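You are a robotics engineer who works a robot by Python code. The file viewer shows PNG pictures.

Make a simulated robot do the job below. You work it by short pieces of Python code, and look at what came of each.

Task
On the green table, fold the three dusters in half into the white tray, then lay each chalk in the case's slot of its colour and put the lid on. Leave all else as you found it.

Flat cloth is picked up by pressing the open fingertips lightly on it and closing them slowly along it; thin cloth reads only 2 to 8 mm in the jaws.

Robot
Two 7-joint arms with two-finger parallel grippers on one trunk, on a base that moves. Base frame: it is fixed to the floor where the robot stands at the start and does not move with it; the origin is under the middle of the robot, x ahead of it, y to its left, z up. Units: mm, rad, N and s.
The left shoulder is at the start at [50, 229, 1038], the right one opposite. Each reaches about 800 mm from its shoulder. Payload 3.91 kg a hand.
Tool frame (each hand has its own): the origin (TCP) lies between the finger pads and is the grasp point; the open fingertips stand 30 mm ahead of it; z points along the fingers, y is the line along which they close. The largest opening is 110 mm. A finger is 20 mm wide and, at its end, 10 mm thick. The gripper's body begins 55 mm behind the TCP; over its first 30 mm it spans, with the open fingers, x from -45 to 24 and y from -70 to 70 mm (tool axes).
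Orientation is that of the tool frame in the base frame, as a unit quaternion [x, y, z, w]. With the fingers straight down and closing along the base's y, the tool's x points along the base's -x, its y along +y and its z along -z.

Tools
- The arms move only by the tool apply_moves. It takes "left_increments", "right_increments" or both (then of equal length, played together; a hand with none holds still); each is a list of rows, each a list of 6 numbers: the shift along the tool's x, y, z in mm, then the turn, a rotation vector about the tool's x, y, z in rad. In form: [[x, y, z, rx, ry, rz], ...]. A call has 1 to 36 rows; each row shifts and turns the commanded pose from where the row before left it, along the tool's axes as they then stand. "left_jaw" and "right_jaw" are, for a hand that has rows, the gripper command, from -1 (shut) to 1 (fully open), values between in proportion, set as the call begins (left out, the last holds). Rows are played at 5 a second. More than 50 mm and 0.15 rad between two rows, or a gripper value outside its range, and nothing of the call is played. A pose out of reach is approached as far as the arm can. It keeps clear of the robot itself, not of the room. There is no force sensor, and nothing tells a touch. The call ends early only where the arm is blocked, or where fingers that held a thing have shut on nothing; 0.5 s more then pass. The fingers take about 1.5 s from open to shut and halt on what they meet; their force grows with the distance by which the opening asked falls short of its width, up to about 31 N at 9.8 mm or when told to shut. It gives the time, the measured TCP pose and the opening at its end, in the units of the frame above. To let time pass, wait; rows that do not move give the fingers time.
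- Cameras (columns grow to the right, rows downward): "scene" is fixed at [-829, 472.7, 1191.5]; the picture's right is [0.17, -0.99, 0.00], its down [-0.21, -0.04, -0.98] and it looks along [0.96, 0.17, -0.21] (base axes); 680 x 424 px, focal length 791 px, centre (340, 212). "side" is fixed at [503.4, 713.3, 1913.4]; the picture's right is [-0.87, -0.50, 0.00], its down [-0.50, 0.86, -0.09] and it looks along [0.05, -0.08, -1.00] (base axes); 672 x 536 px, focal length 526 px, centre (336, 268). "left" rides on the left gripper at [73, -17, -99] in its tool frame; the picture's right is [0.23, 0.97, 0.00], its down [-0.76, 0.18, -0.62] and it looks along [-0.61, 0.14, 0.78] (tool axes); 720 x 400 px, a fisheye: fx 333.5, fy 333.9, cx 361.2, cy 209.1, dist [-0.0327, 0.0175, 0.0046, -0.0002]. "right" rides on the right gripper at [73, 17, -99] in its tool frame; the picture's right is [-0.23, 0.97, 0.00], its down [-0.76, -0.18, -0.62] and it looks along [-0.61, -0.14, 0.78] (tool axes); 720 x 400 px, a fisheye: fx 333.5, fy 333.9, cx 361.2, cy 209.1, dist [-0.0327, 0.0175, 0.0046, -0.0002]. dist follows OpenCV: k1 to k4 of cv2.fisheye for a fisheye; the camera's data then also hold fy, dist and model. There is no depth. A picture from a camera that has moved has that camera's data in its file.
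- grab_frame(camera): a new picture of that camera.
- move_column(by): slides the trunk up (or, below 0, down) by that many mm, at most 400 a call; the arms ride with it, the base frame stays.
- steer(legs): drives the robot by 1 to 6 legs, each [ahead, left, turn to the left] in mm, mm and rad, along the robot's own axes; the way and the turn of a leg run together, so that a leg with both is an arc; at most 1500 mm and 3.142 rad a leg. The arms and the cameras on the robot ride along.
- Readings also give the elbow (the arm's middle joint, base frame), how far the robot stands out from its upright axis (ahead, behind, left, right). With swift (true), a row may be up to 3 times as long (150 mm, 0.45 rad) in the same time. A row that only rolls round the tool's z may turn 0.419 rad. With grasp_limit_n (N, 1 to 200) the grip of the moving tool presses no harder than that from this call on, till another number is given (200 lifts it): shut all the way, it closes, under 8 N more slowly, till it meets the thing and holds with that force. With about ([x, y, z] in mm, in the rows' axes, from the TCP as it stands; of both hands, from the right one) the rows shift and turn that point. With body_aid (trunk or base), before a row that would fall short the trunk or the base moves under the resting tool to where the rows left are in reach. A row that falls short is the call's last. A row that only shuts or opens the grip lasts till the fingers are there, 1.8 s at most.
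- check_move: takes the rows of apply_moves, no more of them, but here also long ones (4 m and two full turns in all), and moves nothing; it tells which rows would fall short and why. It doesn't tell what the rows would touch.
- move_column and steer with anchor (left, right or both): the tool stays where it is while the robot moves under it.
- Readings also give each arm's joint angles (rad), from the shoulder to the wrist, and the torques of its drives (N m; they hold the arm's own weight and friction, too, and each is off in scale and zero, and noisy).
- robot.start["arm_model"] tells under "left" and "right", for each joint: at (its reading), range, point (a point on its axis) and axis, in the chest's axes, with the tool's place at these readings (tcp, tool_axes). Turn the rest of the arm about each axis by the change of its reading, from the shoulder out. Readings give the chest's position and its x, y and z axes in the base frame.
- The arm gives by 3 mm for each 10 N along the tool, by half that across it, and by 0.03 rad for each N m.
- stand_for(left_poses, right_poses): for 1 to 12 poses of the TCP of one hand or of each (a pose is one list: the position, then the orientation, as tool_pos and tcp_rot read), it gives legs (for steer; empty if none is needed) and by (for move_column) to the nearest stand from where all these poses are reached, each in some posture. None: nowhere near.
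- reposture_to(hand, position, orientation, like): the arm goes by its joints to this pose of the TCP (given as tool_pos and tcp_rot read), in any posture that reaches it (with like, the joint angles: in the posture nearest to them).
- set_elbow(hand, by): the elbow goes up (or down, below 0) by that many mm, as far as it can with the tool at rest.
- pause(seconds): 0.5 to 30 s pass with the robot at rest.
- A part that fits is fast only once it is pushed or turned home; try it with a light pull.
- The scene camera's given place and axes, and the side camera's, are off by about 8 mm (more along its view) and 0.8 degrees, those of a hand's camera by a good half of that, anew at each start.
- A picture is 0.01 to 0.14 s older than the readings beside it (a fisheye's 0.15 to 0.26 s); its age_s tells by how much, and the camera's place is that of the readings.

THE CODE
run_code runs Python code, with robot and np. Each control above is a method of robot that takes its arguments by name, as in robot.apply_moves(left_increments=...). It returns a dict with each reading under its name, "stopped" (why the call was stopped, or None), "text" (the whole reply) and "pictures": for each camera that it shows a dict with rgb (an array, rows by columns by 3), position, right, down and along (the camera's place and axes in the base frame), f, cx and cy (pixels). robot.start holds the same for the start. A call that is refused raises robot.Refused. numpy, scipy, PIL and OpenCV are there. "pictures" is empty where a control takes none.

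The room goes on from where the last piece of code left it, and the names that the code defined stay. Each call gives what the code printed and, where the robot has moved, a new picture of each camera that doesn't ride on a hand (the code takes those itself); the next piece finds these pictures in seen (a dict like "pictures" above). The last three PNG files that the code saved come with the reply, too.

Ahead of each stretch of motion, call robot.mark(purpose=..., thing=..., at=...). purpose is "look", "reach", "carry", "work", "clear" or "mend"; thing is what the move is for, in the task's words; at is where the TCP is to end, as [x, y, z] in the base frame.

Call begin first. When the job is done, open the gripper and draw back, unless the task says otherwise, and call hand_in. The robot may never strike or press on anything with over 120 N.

Request:
begin()

```text
The code runs in /workdir/runs/start0.
time_s: 0.0
left_tool_pos: [196.5, 665.2, 881.7]
left_tcp_rot: [-0.001, 1.0, -0.004, 0.001]
left_finger_gap: 110.0
left_joint angles: [0.82, 2.103, -1.173, 1.555, 1.95, -1.319, -0.522]
left_joint torques: [0.17, 9.43, 5.35, -1.66, 0.09, -0.03, 0.15]
left_elbow: [-48.1, 505.0, 1139.9]
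right_tool_pos: [414.6, 27.4, 1007.6]
right_tcp_rot: [-0.002, 1.0, -0.002, -0.003]
right_finger_gap: 110.0
right_joint angles: [1.939, 0.159, -1.517, 1.496, -1.21, 1.71, -1.775]
right_joint torques: [12.03, 1.05, 7.35, -1.1, -0.07, 0.04, 0.33]
right_elbow: [338.0, -258.1, 1151.0]
trunk travel left (down, up): [-258.0, 245.0]
robot x, y, heading: [1.1, 2.5, -0.002]
stands out: [460.0, 300.0, 740.0, 310.0]
chest position: [0.0, -0.1, 1038.2]
chest axes: [[1.0, 0.0, 0.0], [0.0, 1.0, 0.0], [0.0, 0.0, 1.0]]
at 0 s; pictures: scene, side
```

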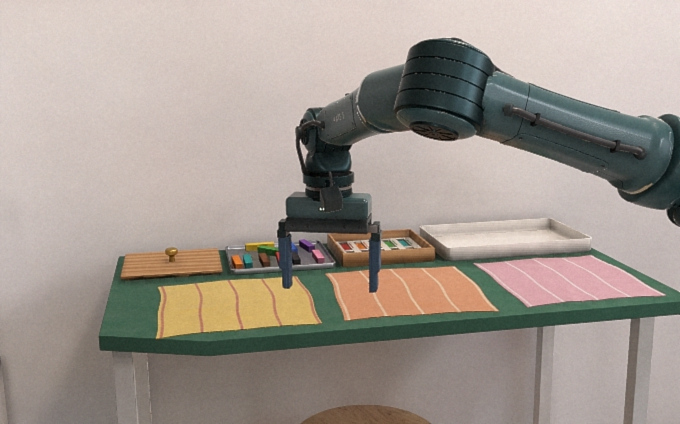

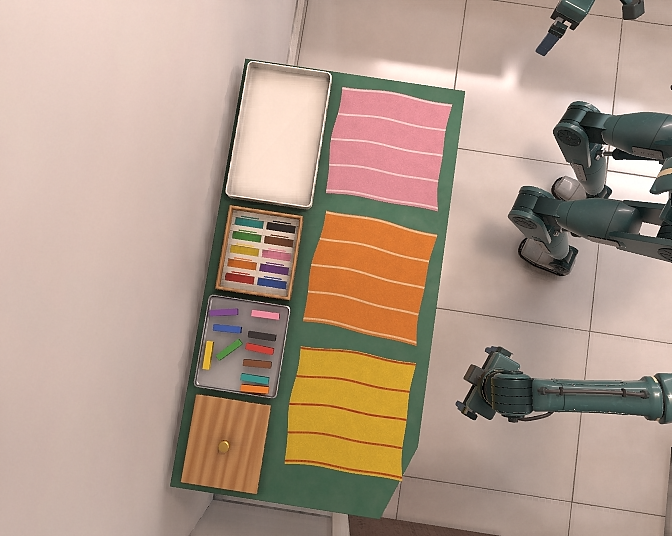

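```python
from PIL import Image
import cv2, os, json
s=robot.start
print(s.keys())
for k,v in s.items():
    if k not in('pictures',): print(k, v if k!='text' else '')
for c,p in s['pictures'].items():
    print(c,{k:v for k,v in p.items() if k!='rgb'})
    Image.fromarray(p['rgb']).save(f'{c}0.png')
im=Image.fromarray(s['pictures']['side']['rgb']).crop((150,40,490,530)).resize((1020,1470),Image.LANCZOS); im.save('a.png')
im=Image.fromarray(s['pictures']['scene']['rgb']).crop((80,190,680,424)).resize((1800,702),Image.LANCZOS); im.save('b.png')
print(os.listdir('.'))
```

```text
dict_keys(['stopped', 'text', 'time_s', 'left_tool_pos', 'left_tcp_rot', 'left_finger_gap', 'left_joint angles', 'left_joint torques', 'left_elbow', 'right_tool_pos', 'right_tcp_rot', 'right_finger_gap', 'right_joint angles', 'right_joint torques', 'right_elbow', 'trunk travel left (down, up)', 'robot x, y, heading', 'stands out', 'chest position', 'chest axes', 'pictures', 'arm_model'])
stopped None
text 
time_s 0.0
left_tool_pos [196.5, 665.2, 881.7]
left_tcp_rot [-0.001, 1.0, -0.004, 0.001]
left_finger_gap 110.0
left_joint angles [0.82, 2.103, -1.173, 1.555, 1.95, -1.319, -0.522]
left_joint torques [0.17, 9.43, 5.35, -1.66, 0.09, -0.03, 0.15]
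left_elbow [-48.1, 505.0, 1139.9]
right_tool_pos [414.6, 27.4, 1007.6]
right_tcp_rot [-0.002, 1.0, -0.002, -0.003]
right_finger_gap 110.0
right_joint angles [1.939, 0.159, -1.517, 1.496, -1.21, 1.71, -1.775]
right_joint torques [12.03, 1.05, 7.35, -1.1, -0.07, 0.04, 0.33]
right_elbow [338.0, -258.1, 1151.0]
trunk travel left (down, up) [-258.0, 245.0]
robot x, y, heading [1.1, 2.5, -0.002]
stands out [460.0, 300.0, 740.0, 310.0]
chest position [0.0, -0.1, 1038.2]
chest axes [[1.0, 0.0, 0.0], [0.0, 1.0, 0.0], [0.0, 0.0, 1.0]]
arm_model {'left': {'at': [0.82118, 2.1033, -1.17234, 1.55509, 1.94988, -1.3186, -0.52185], 'range': [[-1.15192, 2.96706], [-0.40143, 2.56563], [-2.56563, 2.56563], [0.03491, 2.51327], [-2.86234, 2.86234], [-2.00713, 2.00713], [-3.00197, 3.00197]], 'point': [[50.0, 164.6, 0.0], [50.0, 229.0, 0.0], [15.4, 309.1, 32.2], [-48.3, 505.4, 102.1], [24.6, 568.7, 85.0], [195.9, 666.9, 33.6], [196.0, 666.5, -21.4]], 'axis': [[0.0, -1.0, 0.0], [0.6814, 0.0, 0.7319], [0.3716, -0.8615, -0.346], [-0.3834, 0.197, -0.9023], [-0.8396, -0.4814, 0.2517], [0.4994, -0.8663, 0.0088], [-0.0024, 0.0088, 1.0]], 'slides': [False, False, False, False, False, False, False], 'tcp': [196.3, 665.3, -156.4], 'tool_axes': [[-1.0, -0.0012, -0.0024], [-0.0011, 1.0, -0.0088], [0.0024, -0.0088, -1.0]]}, 'right': {'at': [1.93924, 0.15935, -1.51687, 1.49575, -1.20934, 1.70972, -1.7743], 'range': [[-1.15192, 2.96706], [-0.40143, 2.56563], [-2.56563, 2.56563], [0.03491, 2.51327], [-2.86234, 2.86234], [-2.00713, 2.00713], [-3.00197, 3.00197]], 'point': [[50.0, -164.6, 0.0], [50.0, -229.0, 0.0], [135.7, -243.8, 33.1], [338.1, -258.5, 112.4], [375.2, -169.9, 132.2], [415.4, 28.3, 159.5], [415.1, 28.0, 104.5]], 'axis': [[0.0, -1.0, 0.0], [0.3602, 0.0, -0.9329], [0.9211, -0.1587, 0.3557], [-0.3677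, -0.0532, 0.9284], [0.1971, 0.9712, 0.1337], [-0.9801, 0.1983, 0.004], [-0.0049, -0.0038, -1.0]], 'slides': [False, False, False, False, False, False, False], 'tcp': [414.5, 27.5, -30.5], 'tool_axes': [[-1.0, -0.0038, 0.0049], [-0.0038, 1.0, -0.0038], [-0.0049, -0.0038, -1.0]]}}
scene {'position': array([-829. ,  472.7, 1191.5]), 'right': array([ 0.1697, -0.9855,  0.    ]), 'down': array([-0.2062, -0.0355, -0.9779]), 'along': array([ 0.9637,  0.166 , -0.2092]), 'f': 791.2, 'cx': 340.0, 'cy': 212.0, 'age_s': 0.026}
right {'position': array([ 341.3,   45.3, 1106.7]), 'right': array([ 0.2237,  0.9747, -0.0048]), 'down': array([ 0.765 , -0.1724,  0.6204]), 'along': array([ 0.6039, -0.1425, -0.7842]), 'f': 333.5, 'cx': 361.2, 'cy': 209.1, 'fy': 333.9, 'dist': array([-0.0327,  0.0175,  0.0046, -0.0002]), 'model': 'fisheye', 'age_s': 0.23}
left {'position': array([122.4, 649.5, 981.2]), 'right': array([-0.228 ,  0.9736, -0.0094]), 'down': array([0.7598, 0.1839, 0.6236]), 'along': array([ 0.6088,  0.135 , -0.7817]), 'f': 333.5, 'cx': 361.2, 'cy': 209.1, 'fy': 333.9, 'dist': array([-0.0327,  0.0175,  0.0046, -0.0002]), 'model': 'fisheye', 'age_s': 0.188}
side {'position': array([ 503.4,  713.3, 1913.4]), 'right': array([-0.8654, -0.501 ,  0.    ]), 'down': array([-0.4989,  0.8617, -0.0929]), 'along': array([ 0.0466, -0.0804, -0.9957]), 'f': 526.1, 'cx': 336.0, 'cy': 268.0, 'age_s': 0.054}
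['now.json', '.link', 'left0.png', '.new', 'a.png', '.mark', 'side0.png', '.shown', 'right0.png', 'scene0.png', 'printed.txt', 'pics', 'b.png']
at 0 s; pictures: side0.png, a.png, b.png
```

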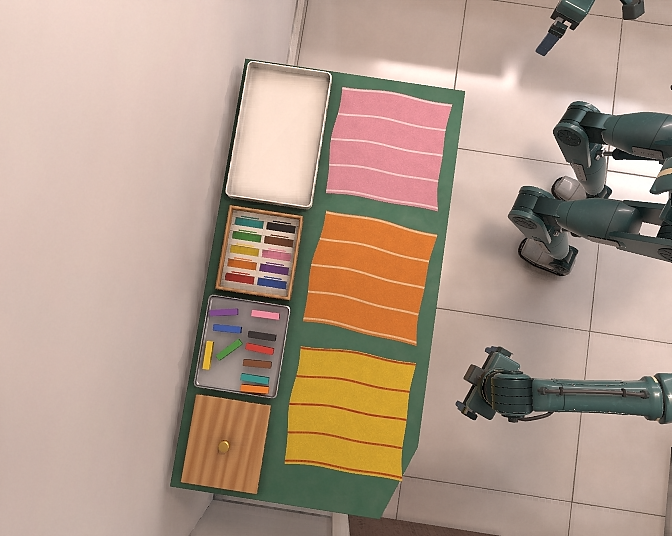

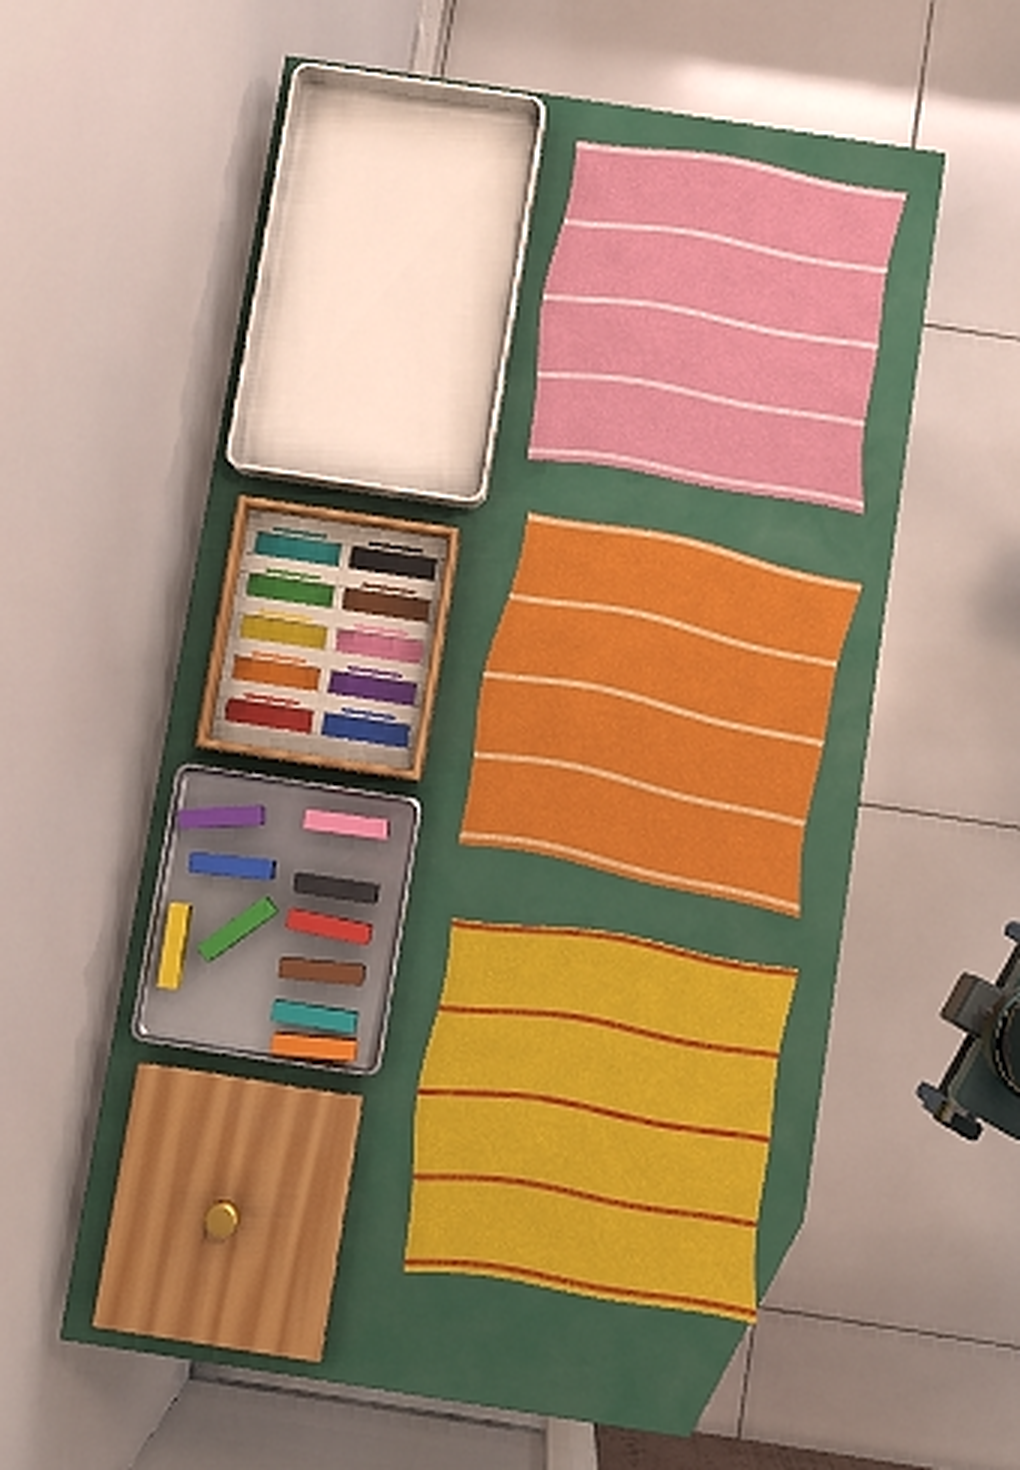

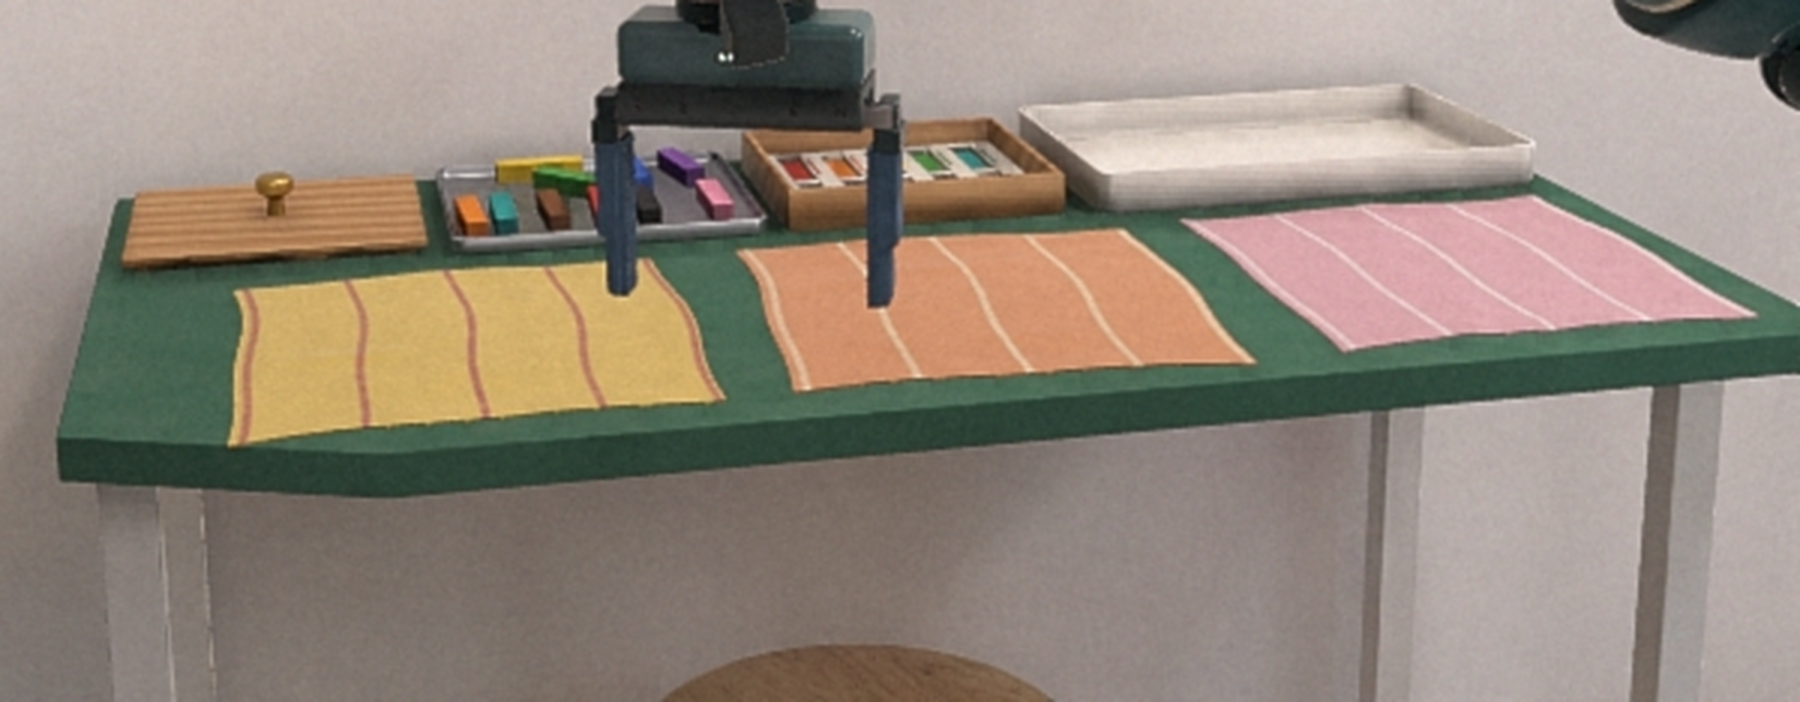

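```python
from scipy.spatial.transform import Rotation as Rot
from scipy.optimize import least_squares
P0=s['pictures']
def ray(p,u,v):
    if p.get('model')=='fisheye':
        K=np.array([[p['f'],0,p['cx']],[0,p['fy'],p['cy']],[0,0,1.]])
        xy=cv2.fisheye.undistortPoints(np.array([[[u,v]]],float),K,np.array(p['dist'],float))[0,0]
    else: xy=((u-p['cx'])/p['f'],(v-p['cy'])/p['f'])
    d=xy[0]*np.array(p['right'])+xy[1]*np.array(p['down'])+np.array(p['along'])
    return np.array(p['position'],float),d/np.linalg.norm(d)
def onz(p,u,v,z):
    o,d=ray(p,u,v); return o+d*(z-o[2])/d[2]
def proj(p,X):
    X=np.atleast_2d(np.array(X,float))-np.array(p['position'])
    c=np.stack([X@np.array(p['right']),X@np.array(p['down']),X@np.array(p['along'])],1)
    if p.get('model')=='fisheye':
        r=np.hypot(c[:,0],c[:,1])+1e-12; th=np.arctan2(r,c[:,2]); k=p['dist']
        td=th*(1+k[0]*th**2+k[1]*th**4+k[2]*th**6+k[3]*th**8)
        return np.stack([p['cx']+p['f']*td*c[:,0]/r,p['cy']+p['fy']*td*c[:,1]/r],1)
    return np.stack([p['cx']+p['f']*c[:,0]/c[:,2],p['cy']+p['f']*c[:,1]/c[:,2]],1)
def tri(obs):
    A=np.zeros((3,3));b=np.zeros(3);rs=[]
    for p,u,v in obs:
        o,d=ray(p,u,v);M=np.eye(3)-np.outer(d,d);A+=M;b+=M@o;rs.append((o,M))
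    X=np.linalg.solve(A,b)
    return X,[round(float(np.linalg.norm(M@(X-o))),1) for o,M in rs]
A=lambda x,y:(150+x/3-0.33,40+y/3-0.33)
B=lambda x,y:(80+x/3-0.33,190+y/3-0.33)
pairs={'pink fr':((576,142),(1535,196)),'pink nr':((906,194),(1756,317)),'pink nl':((863,513),(1342,351)),'pink fl':((528,459),(1181,220)),
'or fr':((528,513),(1127,229)),'or nr':((861,584),(1256,363)),'or nl':((799,917),(794,391)),'or fl':((459,842),(738,252)),
'ye fr':((452,918),(652,260)),'ye nr':((798,969),(725,400)),'ye nl':((755,1324),(228,446)),'ye fl':((405,1271),(235,291)),
'tab fl':((61,1338),(117,199)),'tab nl':((690,1436),(57,437)),'knob':((221,1218),(274,181)),
'case nr':((459,528),(1064,172)),'case nl':((418,779),(790,187)),'case fl':((197,745),(742,131)),'case fr':((240,496),(992,118)),
'lid nl':((321,1362),(122,262)),'lid nr':((362,1096),(427,244)),'lid fr':((139,1063),(416,177)),'lid fl':((93,1325),(136,190)),
'tray nl':((480,503),(1100,175)),'tray nr':((543,102),(1533,143)),'tray fr':((297,66),(1408,86)),'tray fl':((229,463),(1021,108))}
np.set_printoptions(precision=1,suppress=True)
for k,(a,b) in pairs.items():
    print(k,*tri([(P0['side'],*A(*a)),(P0['scene'],*B(*b))]))
Image.fromarray(P0['left']['rgb']).resize((1440,800),Image.LANCZOS).save('l.png')
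Image.fromarray(P0['right']['rgb']).resize((1440,800),Image.LANCZOS).save('r.png')
```

```text
pink fr [750.4 249.7 775.8] [11.5, 11.5]
pink nr [516.2 160.1 772.1] [10.7, 10.7]
pink nl [427.2 390.  770.6] [9.0, 9.0]
pink fl [660.6 478.6 775.2] [9.8, 9.8]
or fr [640.8 512.8 773.3] [10.2, 10.2]
or nr [403.  436.4 769.6] [9.2, 9.2]
or nl [325.  672.1 768.7] [7.4, 7.4]
or fl [563.7 747.7 770.4] [7.9, 7.9]
ye fr [540.8 797.2 769.8] [7.8, 7.8]
ye nr [307.7 705.  768.2] [7.1, 7.1]
ye nl [213.7 936.  765. ] [6.8, 6.8]
ye fl [ 445.2 1027.5  768.2] [6.5, 6.5]
tab fl [ 630.6 1188.3  767.7] [5.9, 5.9]
tab nl [ 215.4 1026.2  763.3] [5.8, 5.8]
knob [ 573.8 1051.8  800.9] [5.9, 5.9]
case nr [674.7 553.3 800.7] [8.3, 8.3]
case nl [609.4 722.8 801.1] [8.0, 8.0]
case fl [756.5 781.  800.4] [7.4, 7.4]
case fr [822.5 612.2 800.2] [8.0, 8.0]
lid nl [ 465.  1107.4  776.4] [6.3, 6.3]
lid nr [532.6 937.2 776. ] [6.5, 6.5]
lid fr [680.7 994.7 778.4] [7.8, 7.8]
lid fl [ 614.5 1165.7  779.1] [5.2, 5.2]
tray nl [670.8 530.  800.5] [8.4, 8.4]
tray nr [780.2 248.  804.8] [10.6, 10.6]
tray fr [950.6 315.1 804.7] [10.2, 10.2]
tray fl [840.9 594.4 803.8] [9.5, 9.5]
at 0 s; pictures: l.png, r.png
```

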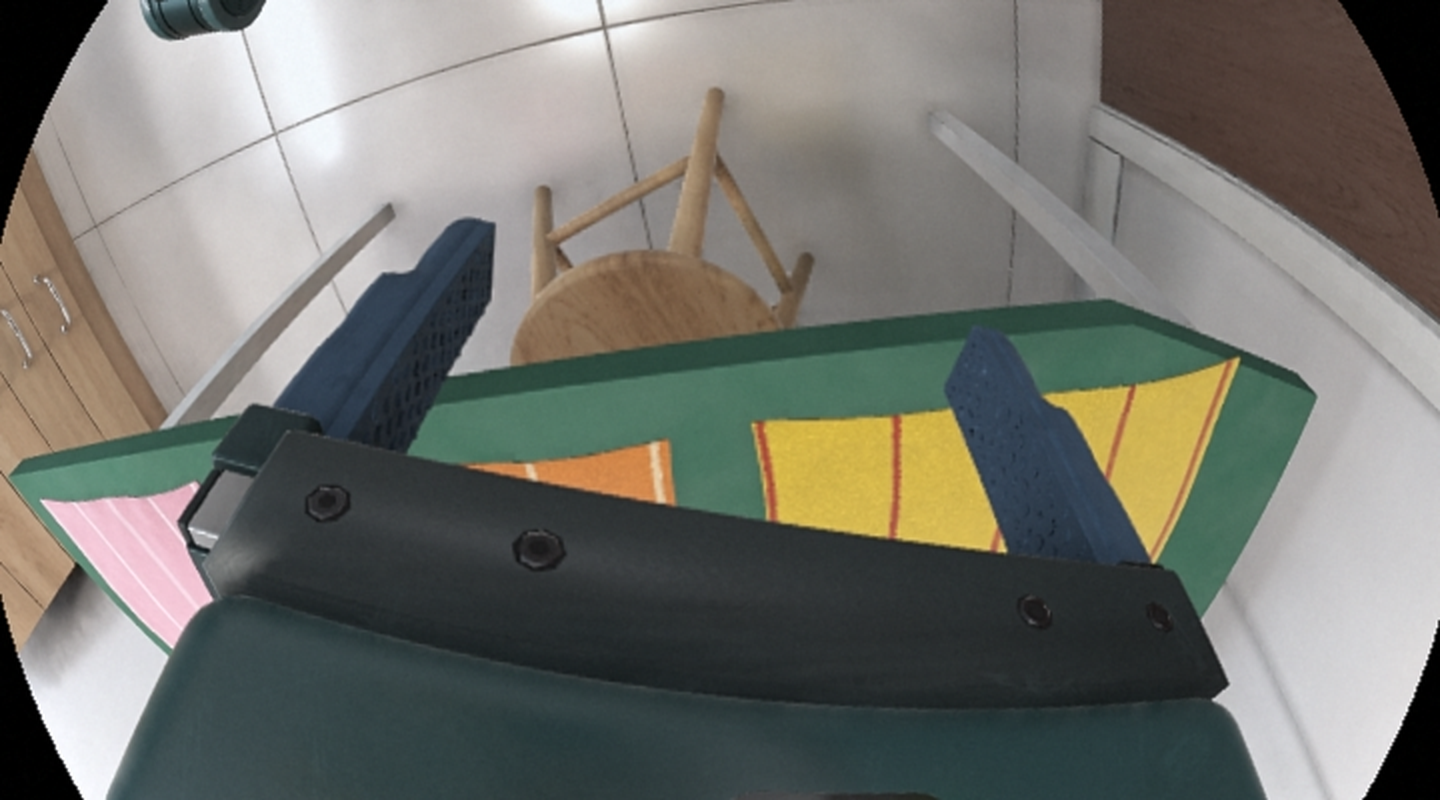

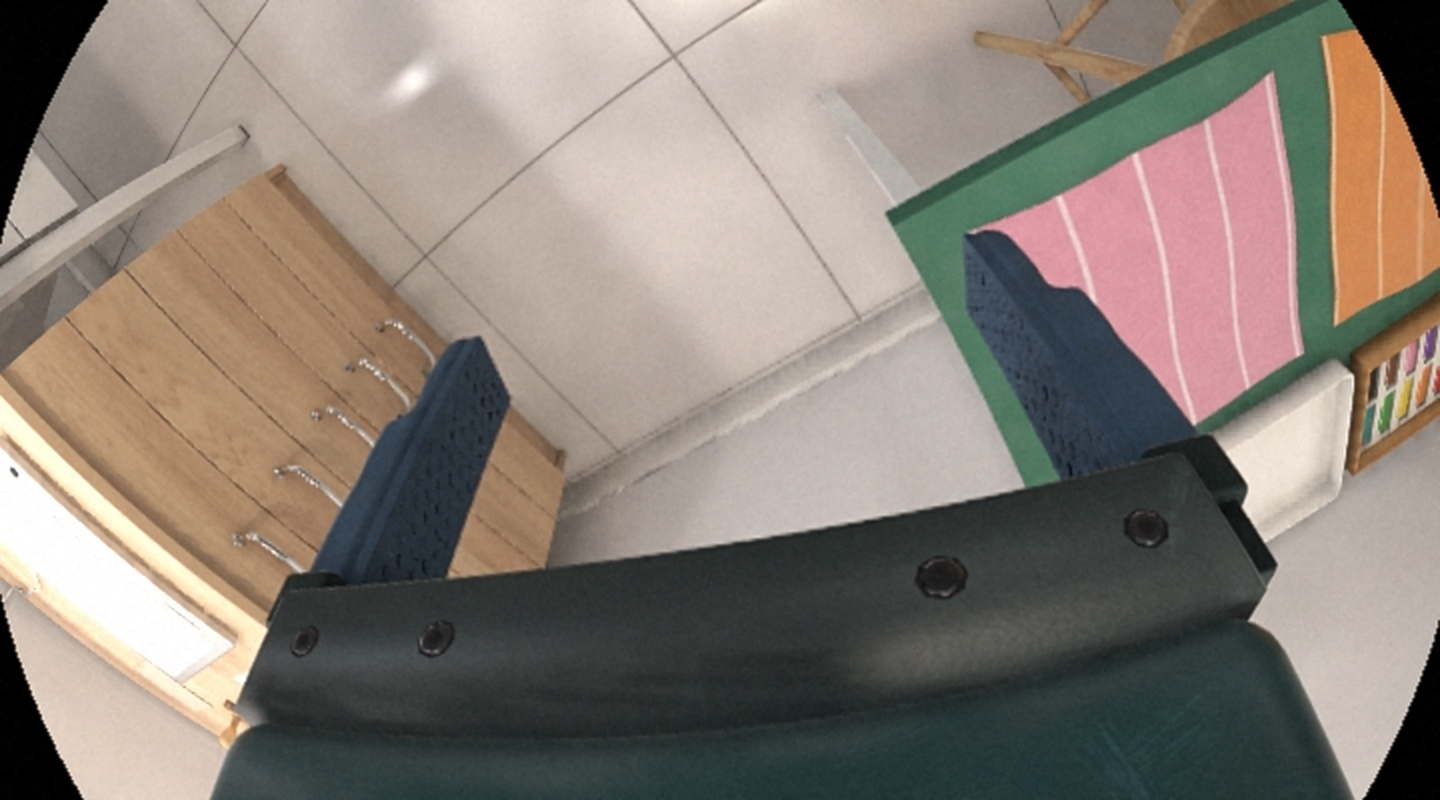

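```python
def zoom(p,box,k,name,grid=None,pts=None):
    from PIL import ImageDraw
    rgb=p['rgb'] if isinstance(p,dict) else p
    im=Image.fromarray(rgb).crop(box).resize((int((box[2]-box[0])*k),int((box[3]-box[1])*k)),Image.BICUBIC)
    d=ImageDraw.Draw(im)
    if grid:
        for x in range((box[0]//grid+1)*grid,box[2],grid):
            X=(x-box[0]+.5)*k; d.line([X,0,X,8],fill=(255,255,0)); d.text((X+2,8),str(x),fill=(255,255,0))
        for y in range((box[1]//grid+1)*grid,box[3],grid):
            Y=(y-box[1]+.5)*k; d.line([0,Y,8,Y],fill=(255,255,0)); d.text((10,Y-4),str(y),fill=(255,255,0))
    if pts is not None:
        for u,v in pts:
            X=(u-box[0]+.5)*k;Y=(v-box[1]+.5)*k
            d.line([X-4,Y,X+4,Y],fill=(0,255,255));d.line([X,Y-4,X,Y+4],fill=(0,255,255))
    if name: im.save(name)
    return im
zoom(P0['side'],(185,195,315,405),7,'a.png')
zoom(P0['scene'],(215,215,455,285),7,'b.png')
zoom(P0['side'],(440,0,672,440),3,'c.png')
```

```text
at 0 s; pictures: a.png, b.png, c.png
```

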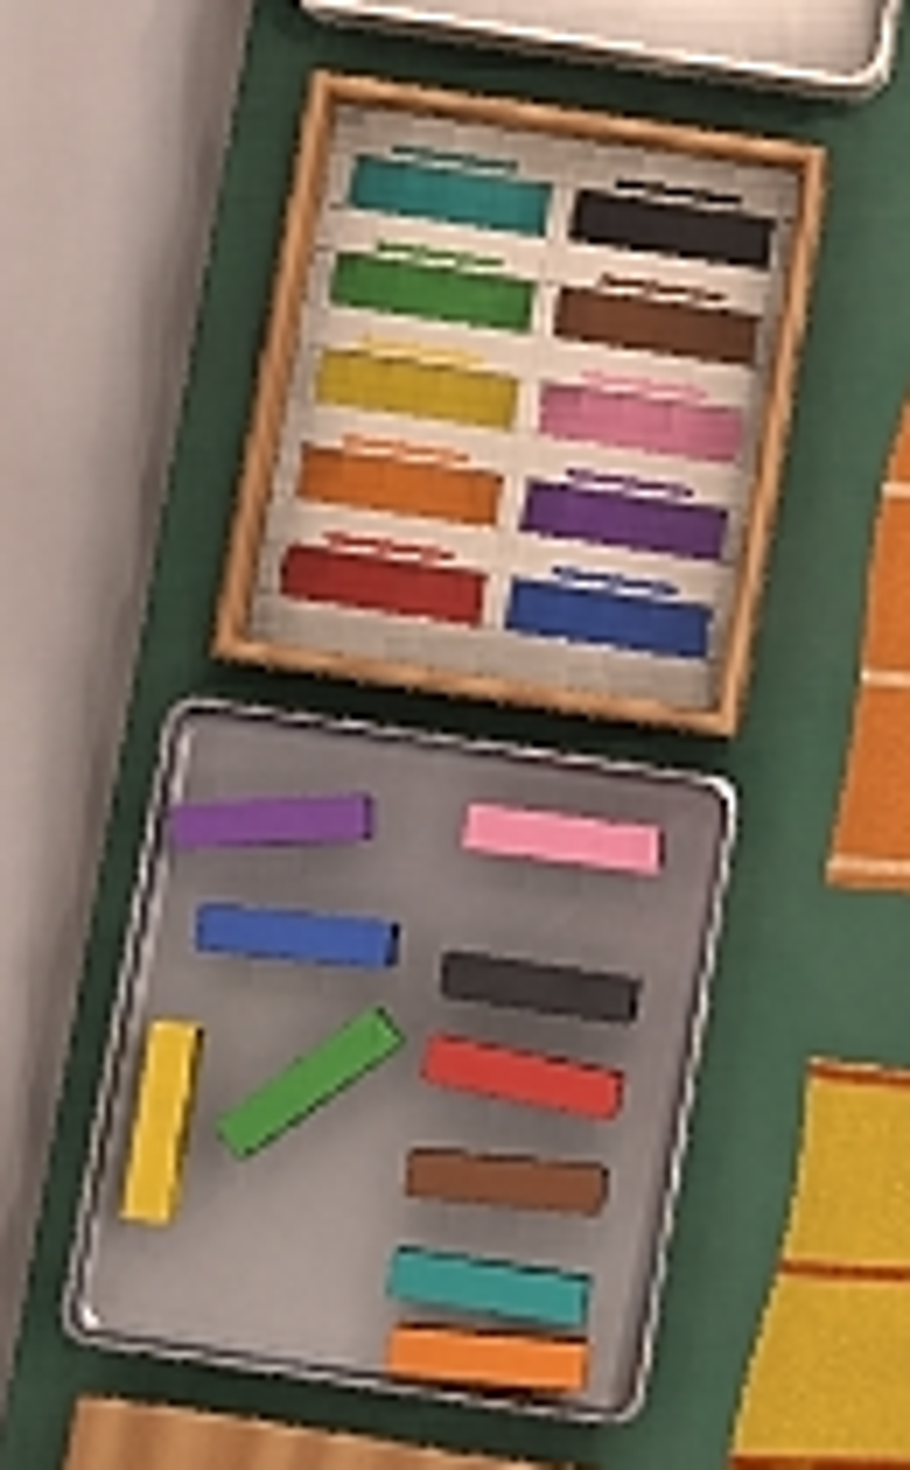

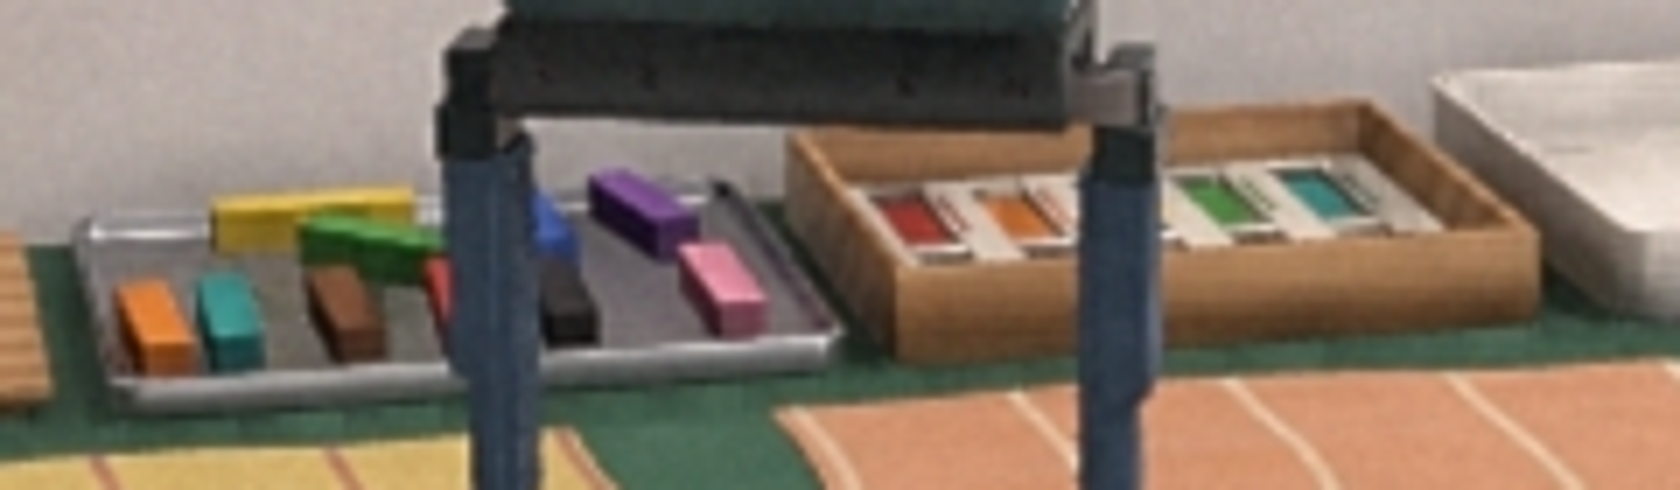

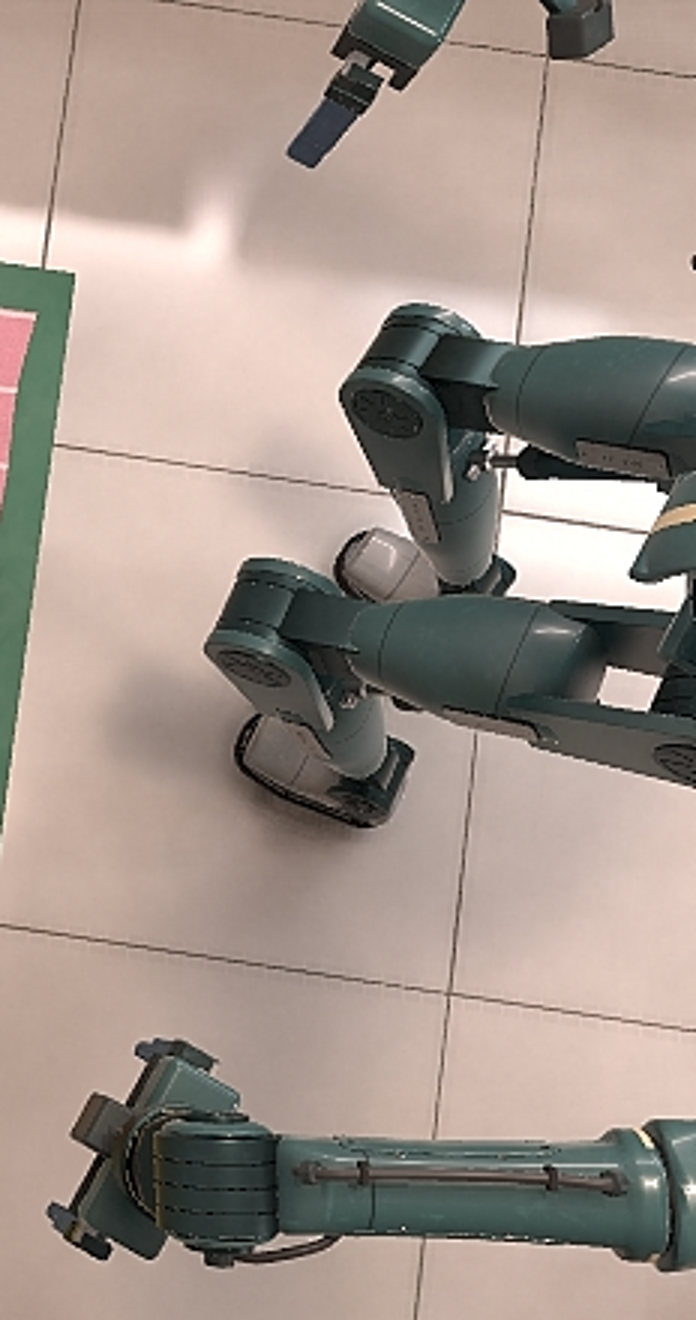

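```python
H2=lambda x,y:(x/2-0.25,y/2-0.25)
CAMS={k:P0[k] for k in P0}   # picture name -> data
GROUP={k:k for k in P0}
OBS=[]  # (point, picture, u, v)
for k,(a,b) in pairs.items():
    if k.startswith('tray') or k=='knob': continue
    OBS+= [(k,'side',*A(*a)),(k,'scene',*B(*b))]
OBS+=[('tab nr','side',*A(945,153)),('tab ch','side',*A(804,1228)),('tab ch','scene',*B(388,453))]
for k,a in {'pink nr':(42,500),'or nl':(668,440),'ye nr':(752,423),'ye nl':(1240,358),'tab ch':(1132,324),'tab nl':(1316,396),'tab nr':(9,475)}.items(): OBS.append((k,'left',*H2(*a)))
for k,a in {'tab nr':(891,222),'pink nl':(1273,72),'pink fl':(1304,353),'or nr':(1322,37),'or fr':(1335,325)}.items(): OBS.append((k,'right',*H2(*a)))
def corr(p,d,hand=False):
    # d: 3 shift (mm), 3 rot (rad), in camera axes
    Rm=np.stack([p['right'],p['down'],p['along']],1); U,_,Vt=np.linalg.svd(Rm); Rm=U@Vt
    q=dict(p); q['position']=np.array(p['position'])+Rm@d[:3]; R2=Rm@Rot.from_rotvec(d[3:6]).as_matrix()
    q['right'],q['down'],q['along']=R2[:,0],R2[:,1],R2[:,2]; return q
def ba(OBS,flat):
    names=sorted({o[0] for o in OBS}); groups=sorted(set(GROUP[o[1]] for o in OBS))
    X0=[]
    for n in names:
        ob=[(CAMS[o[1]],o[2],o[3]) for o in OBS if o[0]==n]
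        X0.append(tri(ob)[0] if len(ob)>1 else onz(*ob[0],770))
    x0=np.r_[np.zeros(6*len(groups)),np.ravel(X0),770]
    def f(x):
        D={g:x[6*i:6*i+6] for i,g in enumerate(groups)}; X=dict(zip(names,x[6*len(groups):-1].reshape(-1,3)))
        C={c:corr(CAMS[c],D[GROUP[c]]) for c in {o[1] for o in OBS}}
        r=[(proj(C[c],X[n])[0]-(u,v))/0.6 for n,c,u,v in OBS]
        for g in groups:
            sp,sr=(6,0.009) if g in('side','scene') else (3.5,0.006)
            r.append(D[g][:3]/sp); r.append(D[g][3:]/sr)
        r.append([(X[n][2]-x[-1]-flat(n))/0.7 for n in names if flat(n) is not None])
        return np.concatenate(r)
    R=least_squares(f,x0,loss='soft_l1',x_scale='jac')
    x=R.x
    return {g:x[6*i:6*i+6] for i,g in enumerate(groups)},dict(zip(names,x[6*len(groups):-1].reshape(-1,3))),x[-1],R
flat=lambda n: 0 if n.startswith('tab') else (1.5 if n[:2] in('pi','or','ye') else None)
D,X,zt,R=ba(OBS,flat)
print(zt,np.sqrt(np.mean(R.fun[:2*len(OBS)]**2))*.6)
for g in D: print(g,D[g][:3],np.degrees(D[g][3:]).round(2).tolist())
for n in X: print(n,X[n])
C0={c:corr(P0[c],D[c]) for c in P0}
e=X['tab ch']-X['tab nr']; print('heading',np.degrees(np.arctan2(-e[0],e[1])))
print('wall/floor',onz(C0['side'],304,0,0),onz(C0['side'],298,65,0),'top of skirting',onz(C0['side'],296,0,80))
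print('knee',[onz(C0['side'],508,215,z) for z in (300,400,500)],onz(C0['side'],518,248,30))
print('stool feet',[onz(C0['left'],*H2(*a),0) for a in[(716,92),(542,190),(806,256)]],'legs',onz(C0['left'],*H2(936,117),0),onz(C0['left'],*H2(390,208),0))
print('stool near edge',[onz(C0['left'],*H2(640,251),z) for z in(400,450,500)],[onz(C0['scene'],365,405,z) for z in (400,450,500)])
```

```text
756.7358615036276 0.3418754199927282
left [-0.1 -0.   2.1] [0.04, 0.22, 0.35]
right [ 1.7  2.3 -1.1] [-0.01, -0.05, 0.15]
scene [ 0.2  0.8 -4.7] [-0.57, -0.22, 0.57]
side [ 6.2 -1.2  1.9] [0.16, 0.38, -0.13]
case fl [748.1 778.7 784.8]
case fr [815.8 609.2 783. ]
case nl [599.3 719.8 787.4]
case nr [666.2 549.7 785.4]
lid fl [ 602.5 1163.7  767.7]
lid fr [670.3 993.  764.9]
lid nl [ 452.1 1104.7  766.6]
lid nr [520.8 934.7 764.3]
or fl [552.6 744.7 758.1]
or fr [630.7 509.1 758.4]
or nl [312.5 668.3 758.4]
or nr [392.5 432.2 758.1]
pink fl [652.7 474.7 758.8]
pink fr [744.7 244.1 758.3]
pink nl [418.2 385.4 758.1]
pink nr [508.7 154.5 758.4]
tab ch [203.7 852.6 756.9]
tab fl [ 618.5 1186.3  756.6]
tab nl [ 201.6 1022.1  756.6]
tab nr [496.4 108.5 756.4]
ye fl [ 432.3 1024.6  758.2]
ye fr [529.3 794.2 758. ]
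ye nl [199.1 931.8 758.2]
ye nr [294.9 701.4 758.4]
heading 21.4761460246234
wall/floor [1204.9 -287.6    0. ] [1092.5  -52.    -0. ] top of skirting [1200.7 -231.    80. ]
knee [array([187.4, 156.7, 300. ]), array([206.7, 191. , 400. ]), array([226. , 225.2, 500. ])] [ 46.4 152.5  30. ]
stool feet [array([300.3, 677.7,   0. ]), array([504.2, 445. ,   0. ]), array([528.4, 878. ,   0. ])] legs [ 246.6 1004.7    0. ] [572.2 178.2   0. ]
stool near edge [array([393.8, 629.9, 400. ]), array([370.5, 631.6, 450. ]), array([347.2, 633.3, 500. ])] [array([748. , 699.7, 400. ]), array([648.1, 685.3, 450. ]), array([548.2, 670.9, 500. ])]
at 0 s; pictures: none, as the robot has not moved
```

```python
TH=np.radians(21.48); EA=np.array([np.cos(TH),np.sin(TH),0]); EB=np.array([-np.sin(TH),np.cos(TH),0]); EZ=np.array([0,0,1.])
O=np.array([496.4,108.5,0]); RT=np.stack([EA,EB,EZ],1)
toT=lambda X:(np.array(X,float)-O)@RT
toW=lambda t:O+np.array(t,float)@RT.T
for n in X: print(n,toT(X[n]))
zoom(P0['side'],(230,0,350,90),8,'a.png',grid=10)
zoom(P0['side'],(130,440,450,536),5,'b.png',grid=20)
zoom(P0['right'],(260,100,520,280),5,'c.png',grid=20)
```

```text
case fl [479.6 531.5 784.8]
case fr [480.5 349.  783. ]
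case nl [319.6 531.1 787.4]
case nr [319.6 348.4 785.4]
lid fl [485.1 943.  767.7]
lid fr [485.7 759.4 764.9]
lid nl [323.6 943.2 766.6]
lid nr [325.2 759.9 764.3]
or fl [285.3 571.4 758.1]
or fr [271.7 323.5 758.4]
or nl [ 33.8 588.2 758.4]
or nr [ 21.9 339.2 758.1]
pink fl [279.5 283.5 758.8]
pink fr [280.7  35.2 758.3]
pink nl [ 28.6 286.3 758.1]
pink nr [ 28.2  38.3 758.4]
tab ch [  0.1 799.6 756.9]
tab fl [508.3 958.2 756.6]
tab nl [ 60.2 958.1 756.6]
tab nr [  0.    0.  756.4]
ye fl [275.8 875.9 758.2]
ye fr [281.7 626.  758. ]
ye nl [ 24.8 875.  758.2]
ye nr [ 29.6 625.5 758.4]
at 0 s; pictures: a.png, b.png, c.png
```

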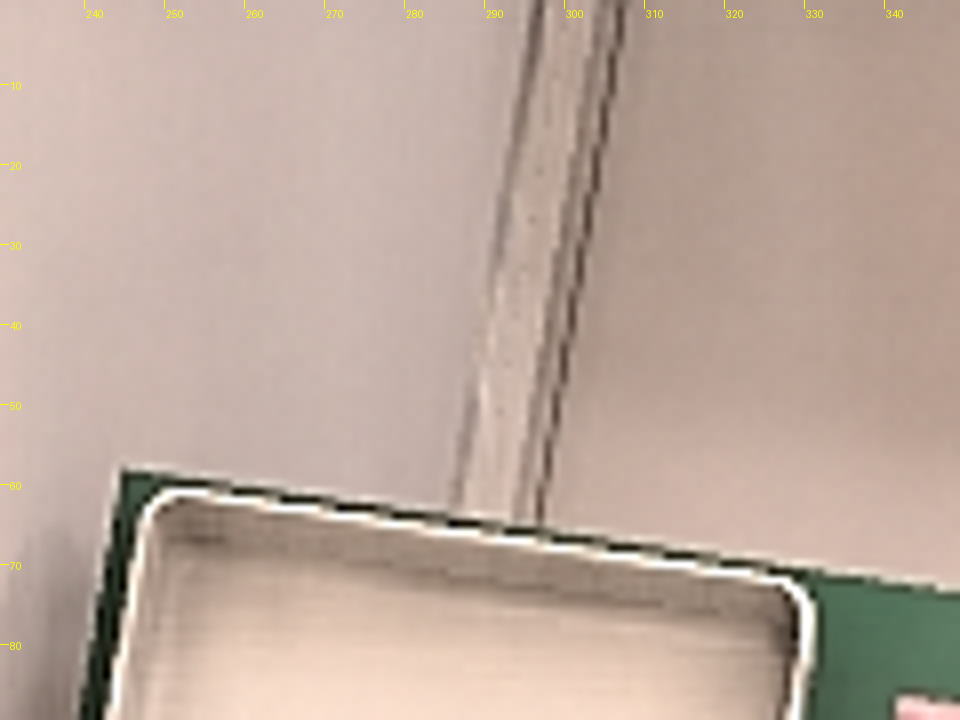

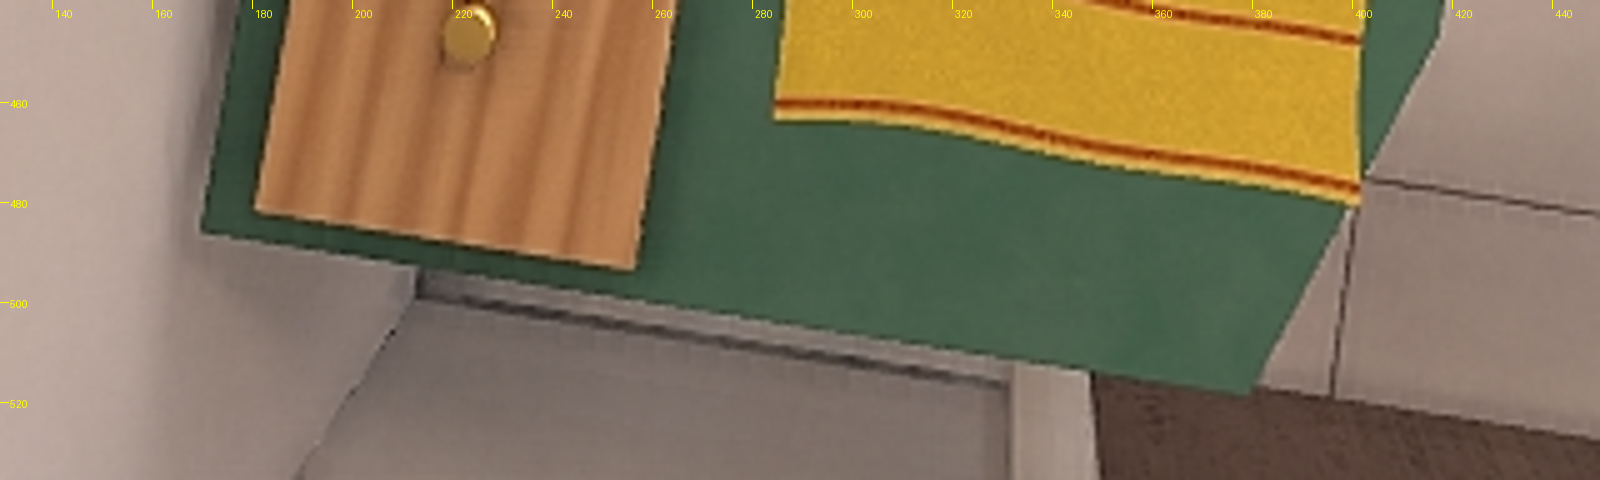

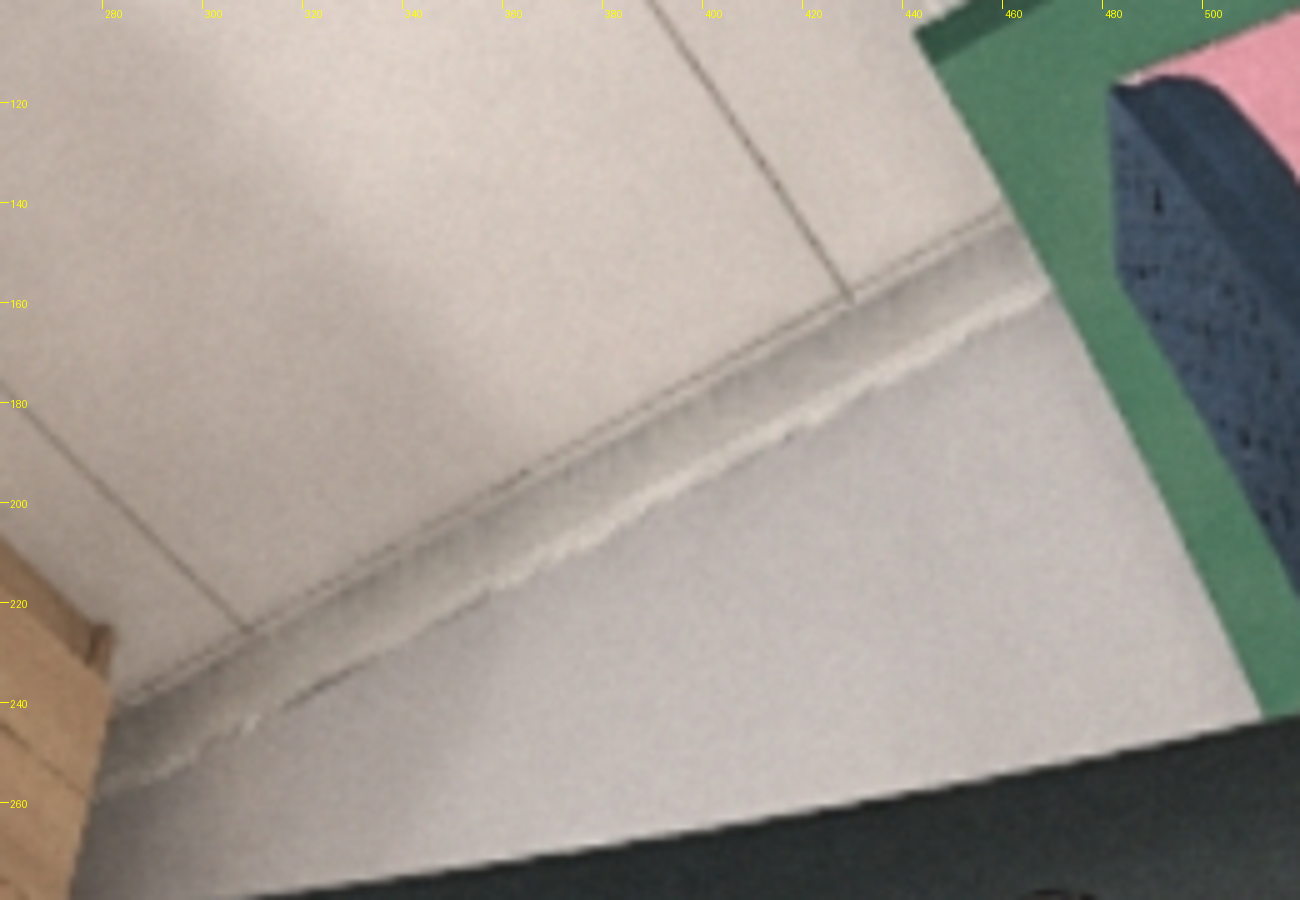

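```python
print('floor line side',toT(onz(C0['side'],304.5,0,0)),toT(onz(C0['side'],294,62,0)))
print('floor line right',toT(onz(C0['right'],430,160,0)),toT(onz(C0['right'],310,226,0)))
for z in (60,80,100,120):
    print(z,'skirt top/wall side',toT(onz(C0['side'],296,0,z)),toT(onz(C0['side'],286,60,z)),'right',toT(onz(C0['right'],421,185,z)),toT(onz(C0['right'],323,237,z)),'corner',toT(onz(C0['side'],212.5,499,z)))
print('door sill',toT(onz(C0['side'],396,519,0)),toT(onz(C0['side'],448,527,0)))
for k in ('tray nl','tray nr','tray fr','tray fl','knob'):
    a,b=pairs[k]; print(k,toT(tri([(C0['side'],*A(*a)),(C0['scene'],*B(*b))])[0]))
Z7=lambda x,y:(185+x/7-.43,195+y/7-.43)
ch={'purple':((172,826),(368,816)),'pink':((465,826),(660,850)),'blue':((197,927),(392,944)),'black':((443,974),(638,1000)),'red':((425,1058),(620,1096)),'green':((232,1140),(390,1026)),'yellow':((148,1222),(173,1022)),'brown':((408,1173),(605,1188)),'teal':((392,1270),(588,1303)),'orange':((388,1352),(587,1368))}
for k,(a,b) in ch.items():
    p,q=toT(onz(C0['side'],*Z7(*a),773)),toT(onz(C0['side'],*Z7(*b),773)); d=p-q
    print(k,(p+q)/2,round(np.linalg.norm(d),1),round(np.degrees(np.arctan2(d[1],d[0])),1))
sl={'teal':((352,181),(550,209)),'black':((572,211),(773,240)),'red':((282,569),(485,599)),'blue':((507,603),(710,631))}
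for k,(a,b) in sl.items():
    p,q=toT(onz(C0['side'],*Z7(*a),764)),toT(onz(C0['side'],*Z7(*b),764)); d=p-q
    print('slot',k,(p+q)/2,round(np.linalg.norm(d),1),round(np.degrees(np.arctan2(d[1],d[0])),1))
print('robot in table axes',toT([0,0,0]),'L',toT(s['left_tool_pos']),'R',toT(s['right_tool_pos']))
# rectified view
def rect(p,z,ar,br,k=2,name=None,grid=50):
    a=np.arange(ar[1],ar[0],-1/k); b=np.arange(br[1],br[0],-1/k)
    Bb,Aa=np.meshgrid(b,a); W=toW(np.stack([Aa.ravel(),Bb.ravel(),np.full(Aa.size,z)],1))
    uv=proj(p,W).astype(np.float32).reshape(*Aa.shape,2)
    im=cv2.remap(p['rgb'],uv[...,0],uv[...,1],cv2.INTER_CUBIC)
    if grid:
        for g in range(int(np.ceil(ar[0]/grid))*grid,int(ar[1]),grid):
            y=int((ar[1]-g)*k); cv2.line(im,(0,y),(10,y),(255,255,0),1); cv2.putText(im,str(g),(12,y+4),0,.4,(255,255,0),1)
        for g in range(int(np.ceil(br[0]/grid))*grid,int(br[1]),grid):
            x=int((br[1]-g)*k); cv2.line(im,(x,0),(x,10),(255,255,0),1); cv2.putText(im,str(g),(x-10,22),0,.4,(255,255,0),1)
    if name: Image.fromarray(im).save(name)
    return im
_=rect(C0['side'],758,(-50,560),(-50,1000),1.6,'a.png')
```

```text
floor line side [ 512.3 -628.3    0. ] [ 512.7 -377.     0. ]
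floor line right [ 505.8 -145.     0. ] [ 505.1 -746.     0. ]
60 skirt top/wall side [ 534.4 -586.2   60. ] [ 533.8 -350.7   60. ] right [ 548.5 -219.1   60. ] [ 549.4 -699.5   60. ] corner [ 531.2 1220.7   60. ]
80 skirt top/wall side [ 531.  -573.8   80. ] [ 530.5 -340.8   80. ] right [ 534.9 -214.9   80. ] [ 535.7 -686.2   80. ] corner [ 527.9 1213.5   80. ]
100 skirt top/wall side [ 527.7 -561.5  100. ] [ 527.1 -331.   100. ] right [ 521.3 -210.8  100. ] [ 522.1 -672.9  100. ] corner [ 524.5 1206.4  100. ]
120 skirt top/wall side [ 524.3 -549.1  120. ] [ 523.7 -321.2  120. ] right [ 507.7 -206.6  120. ] [ 508.5 -659.6  120. ] corner [ 521.2 1199.2  120. ]
door sill [-103.3 1213.3    0. ] [-286.7 1212.8    0. ]
tray nl [307.5 327.9 785.3]
tray nr [308.2  22.6 787.5]
tray fr [493.5  22.2 785. ]
tray fl [491.5 325.5 786.3]
knob [405.7 851.6 789.3]
purple [456.8 579.3 773. ] 60.2 11.6
pink [367.1 570.8 773. ] 60.5 1.7
blue [443.4 612.6 773. ] 60.1 3.7
black [366.3 616.7 773. ] 60.3 1.1
red [367.2 644.5 773. ] 60.8 -2.2
green [430.7 656.  773. ] 58.7 44.6
yellow [474.1 674.5 773. ] 60.7 92.8
brown [366.9 676.1 773. ] 60.3 4.4
teal [366.6 708.2 773. ] 60.5 -0.8
orange [363.7 730.  773. ] 60.6 4.1
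slot teal [436. 377. 764.] 63.1 0.6
slot black [365.5 376.  764. ] 64.1 0.5
slot red [436.3 501.5 764. ] 64.1 0.3
slot blue [365.3 501.  764. ] 64.0 0.9
robot in table axes [-501.7   80.8    0. ] L [-75.2 627.9 881.7] R [-105.8  -45.5 1007.6]
at 0 s; pictures: a.png
```

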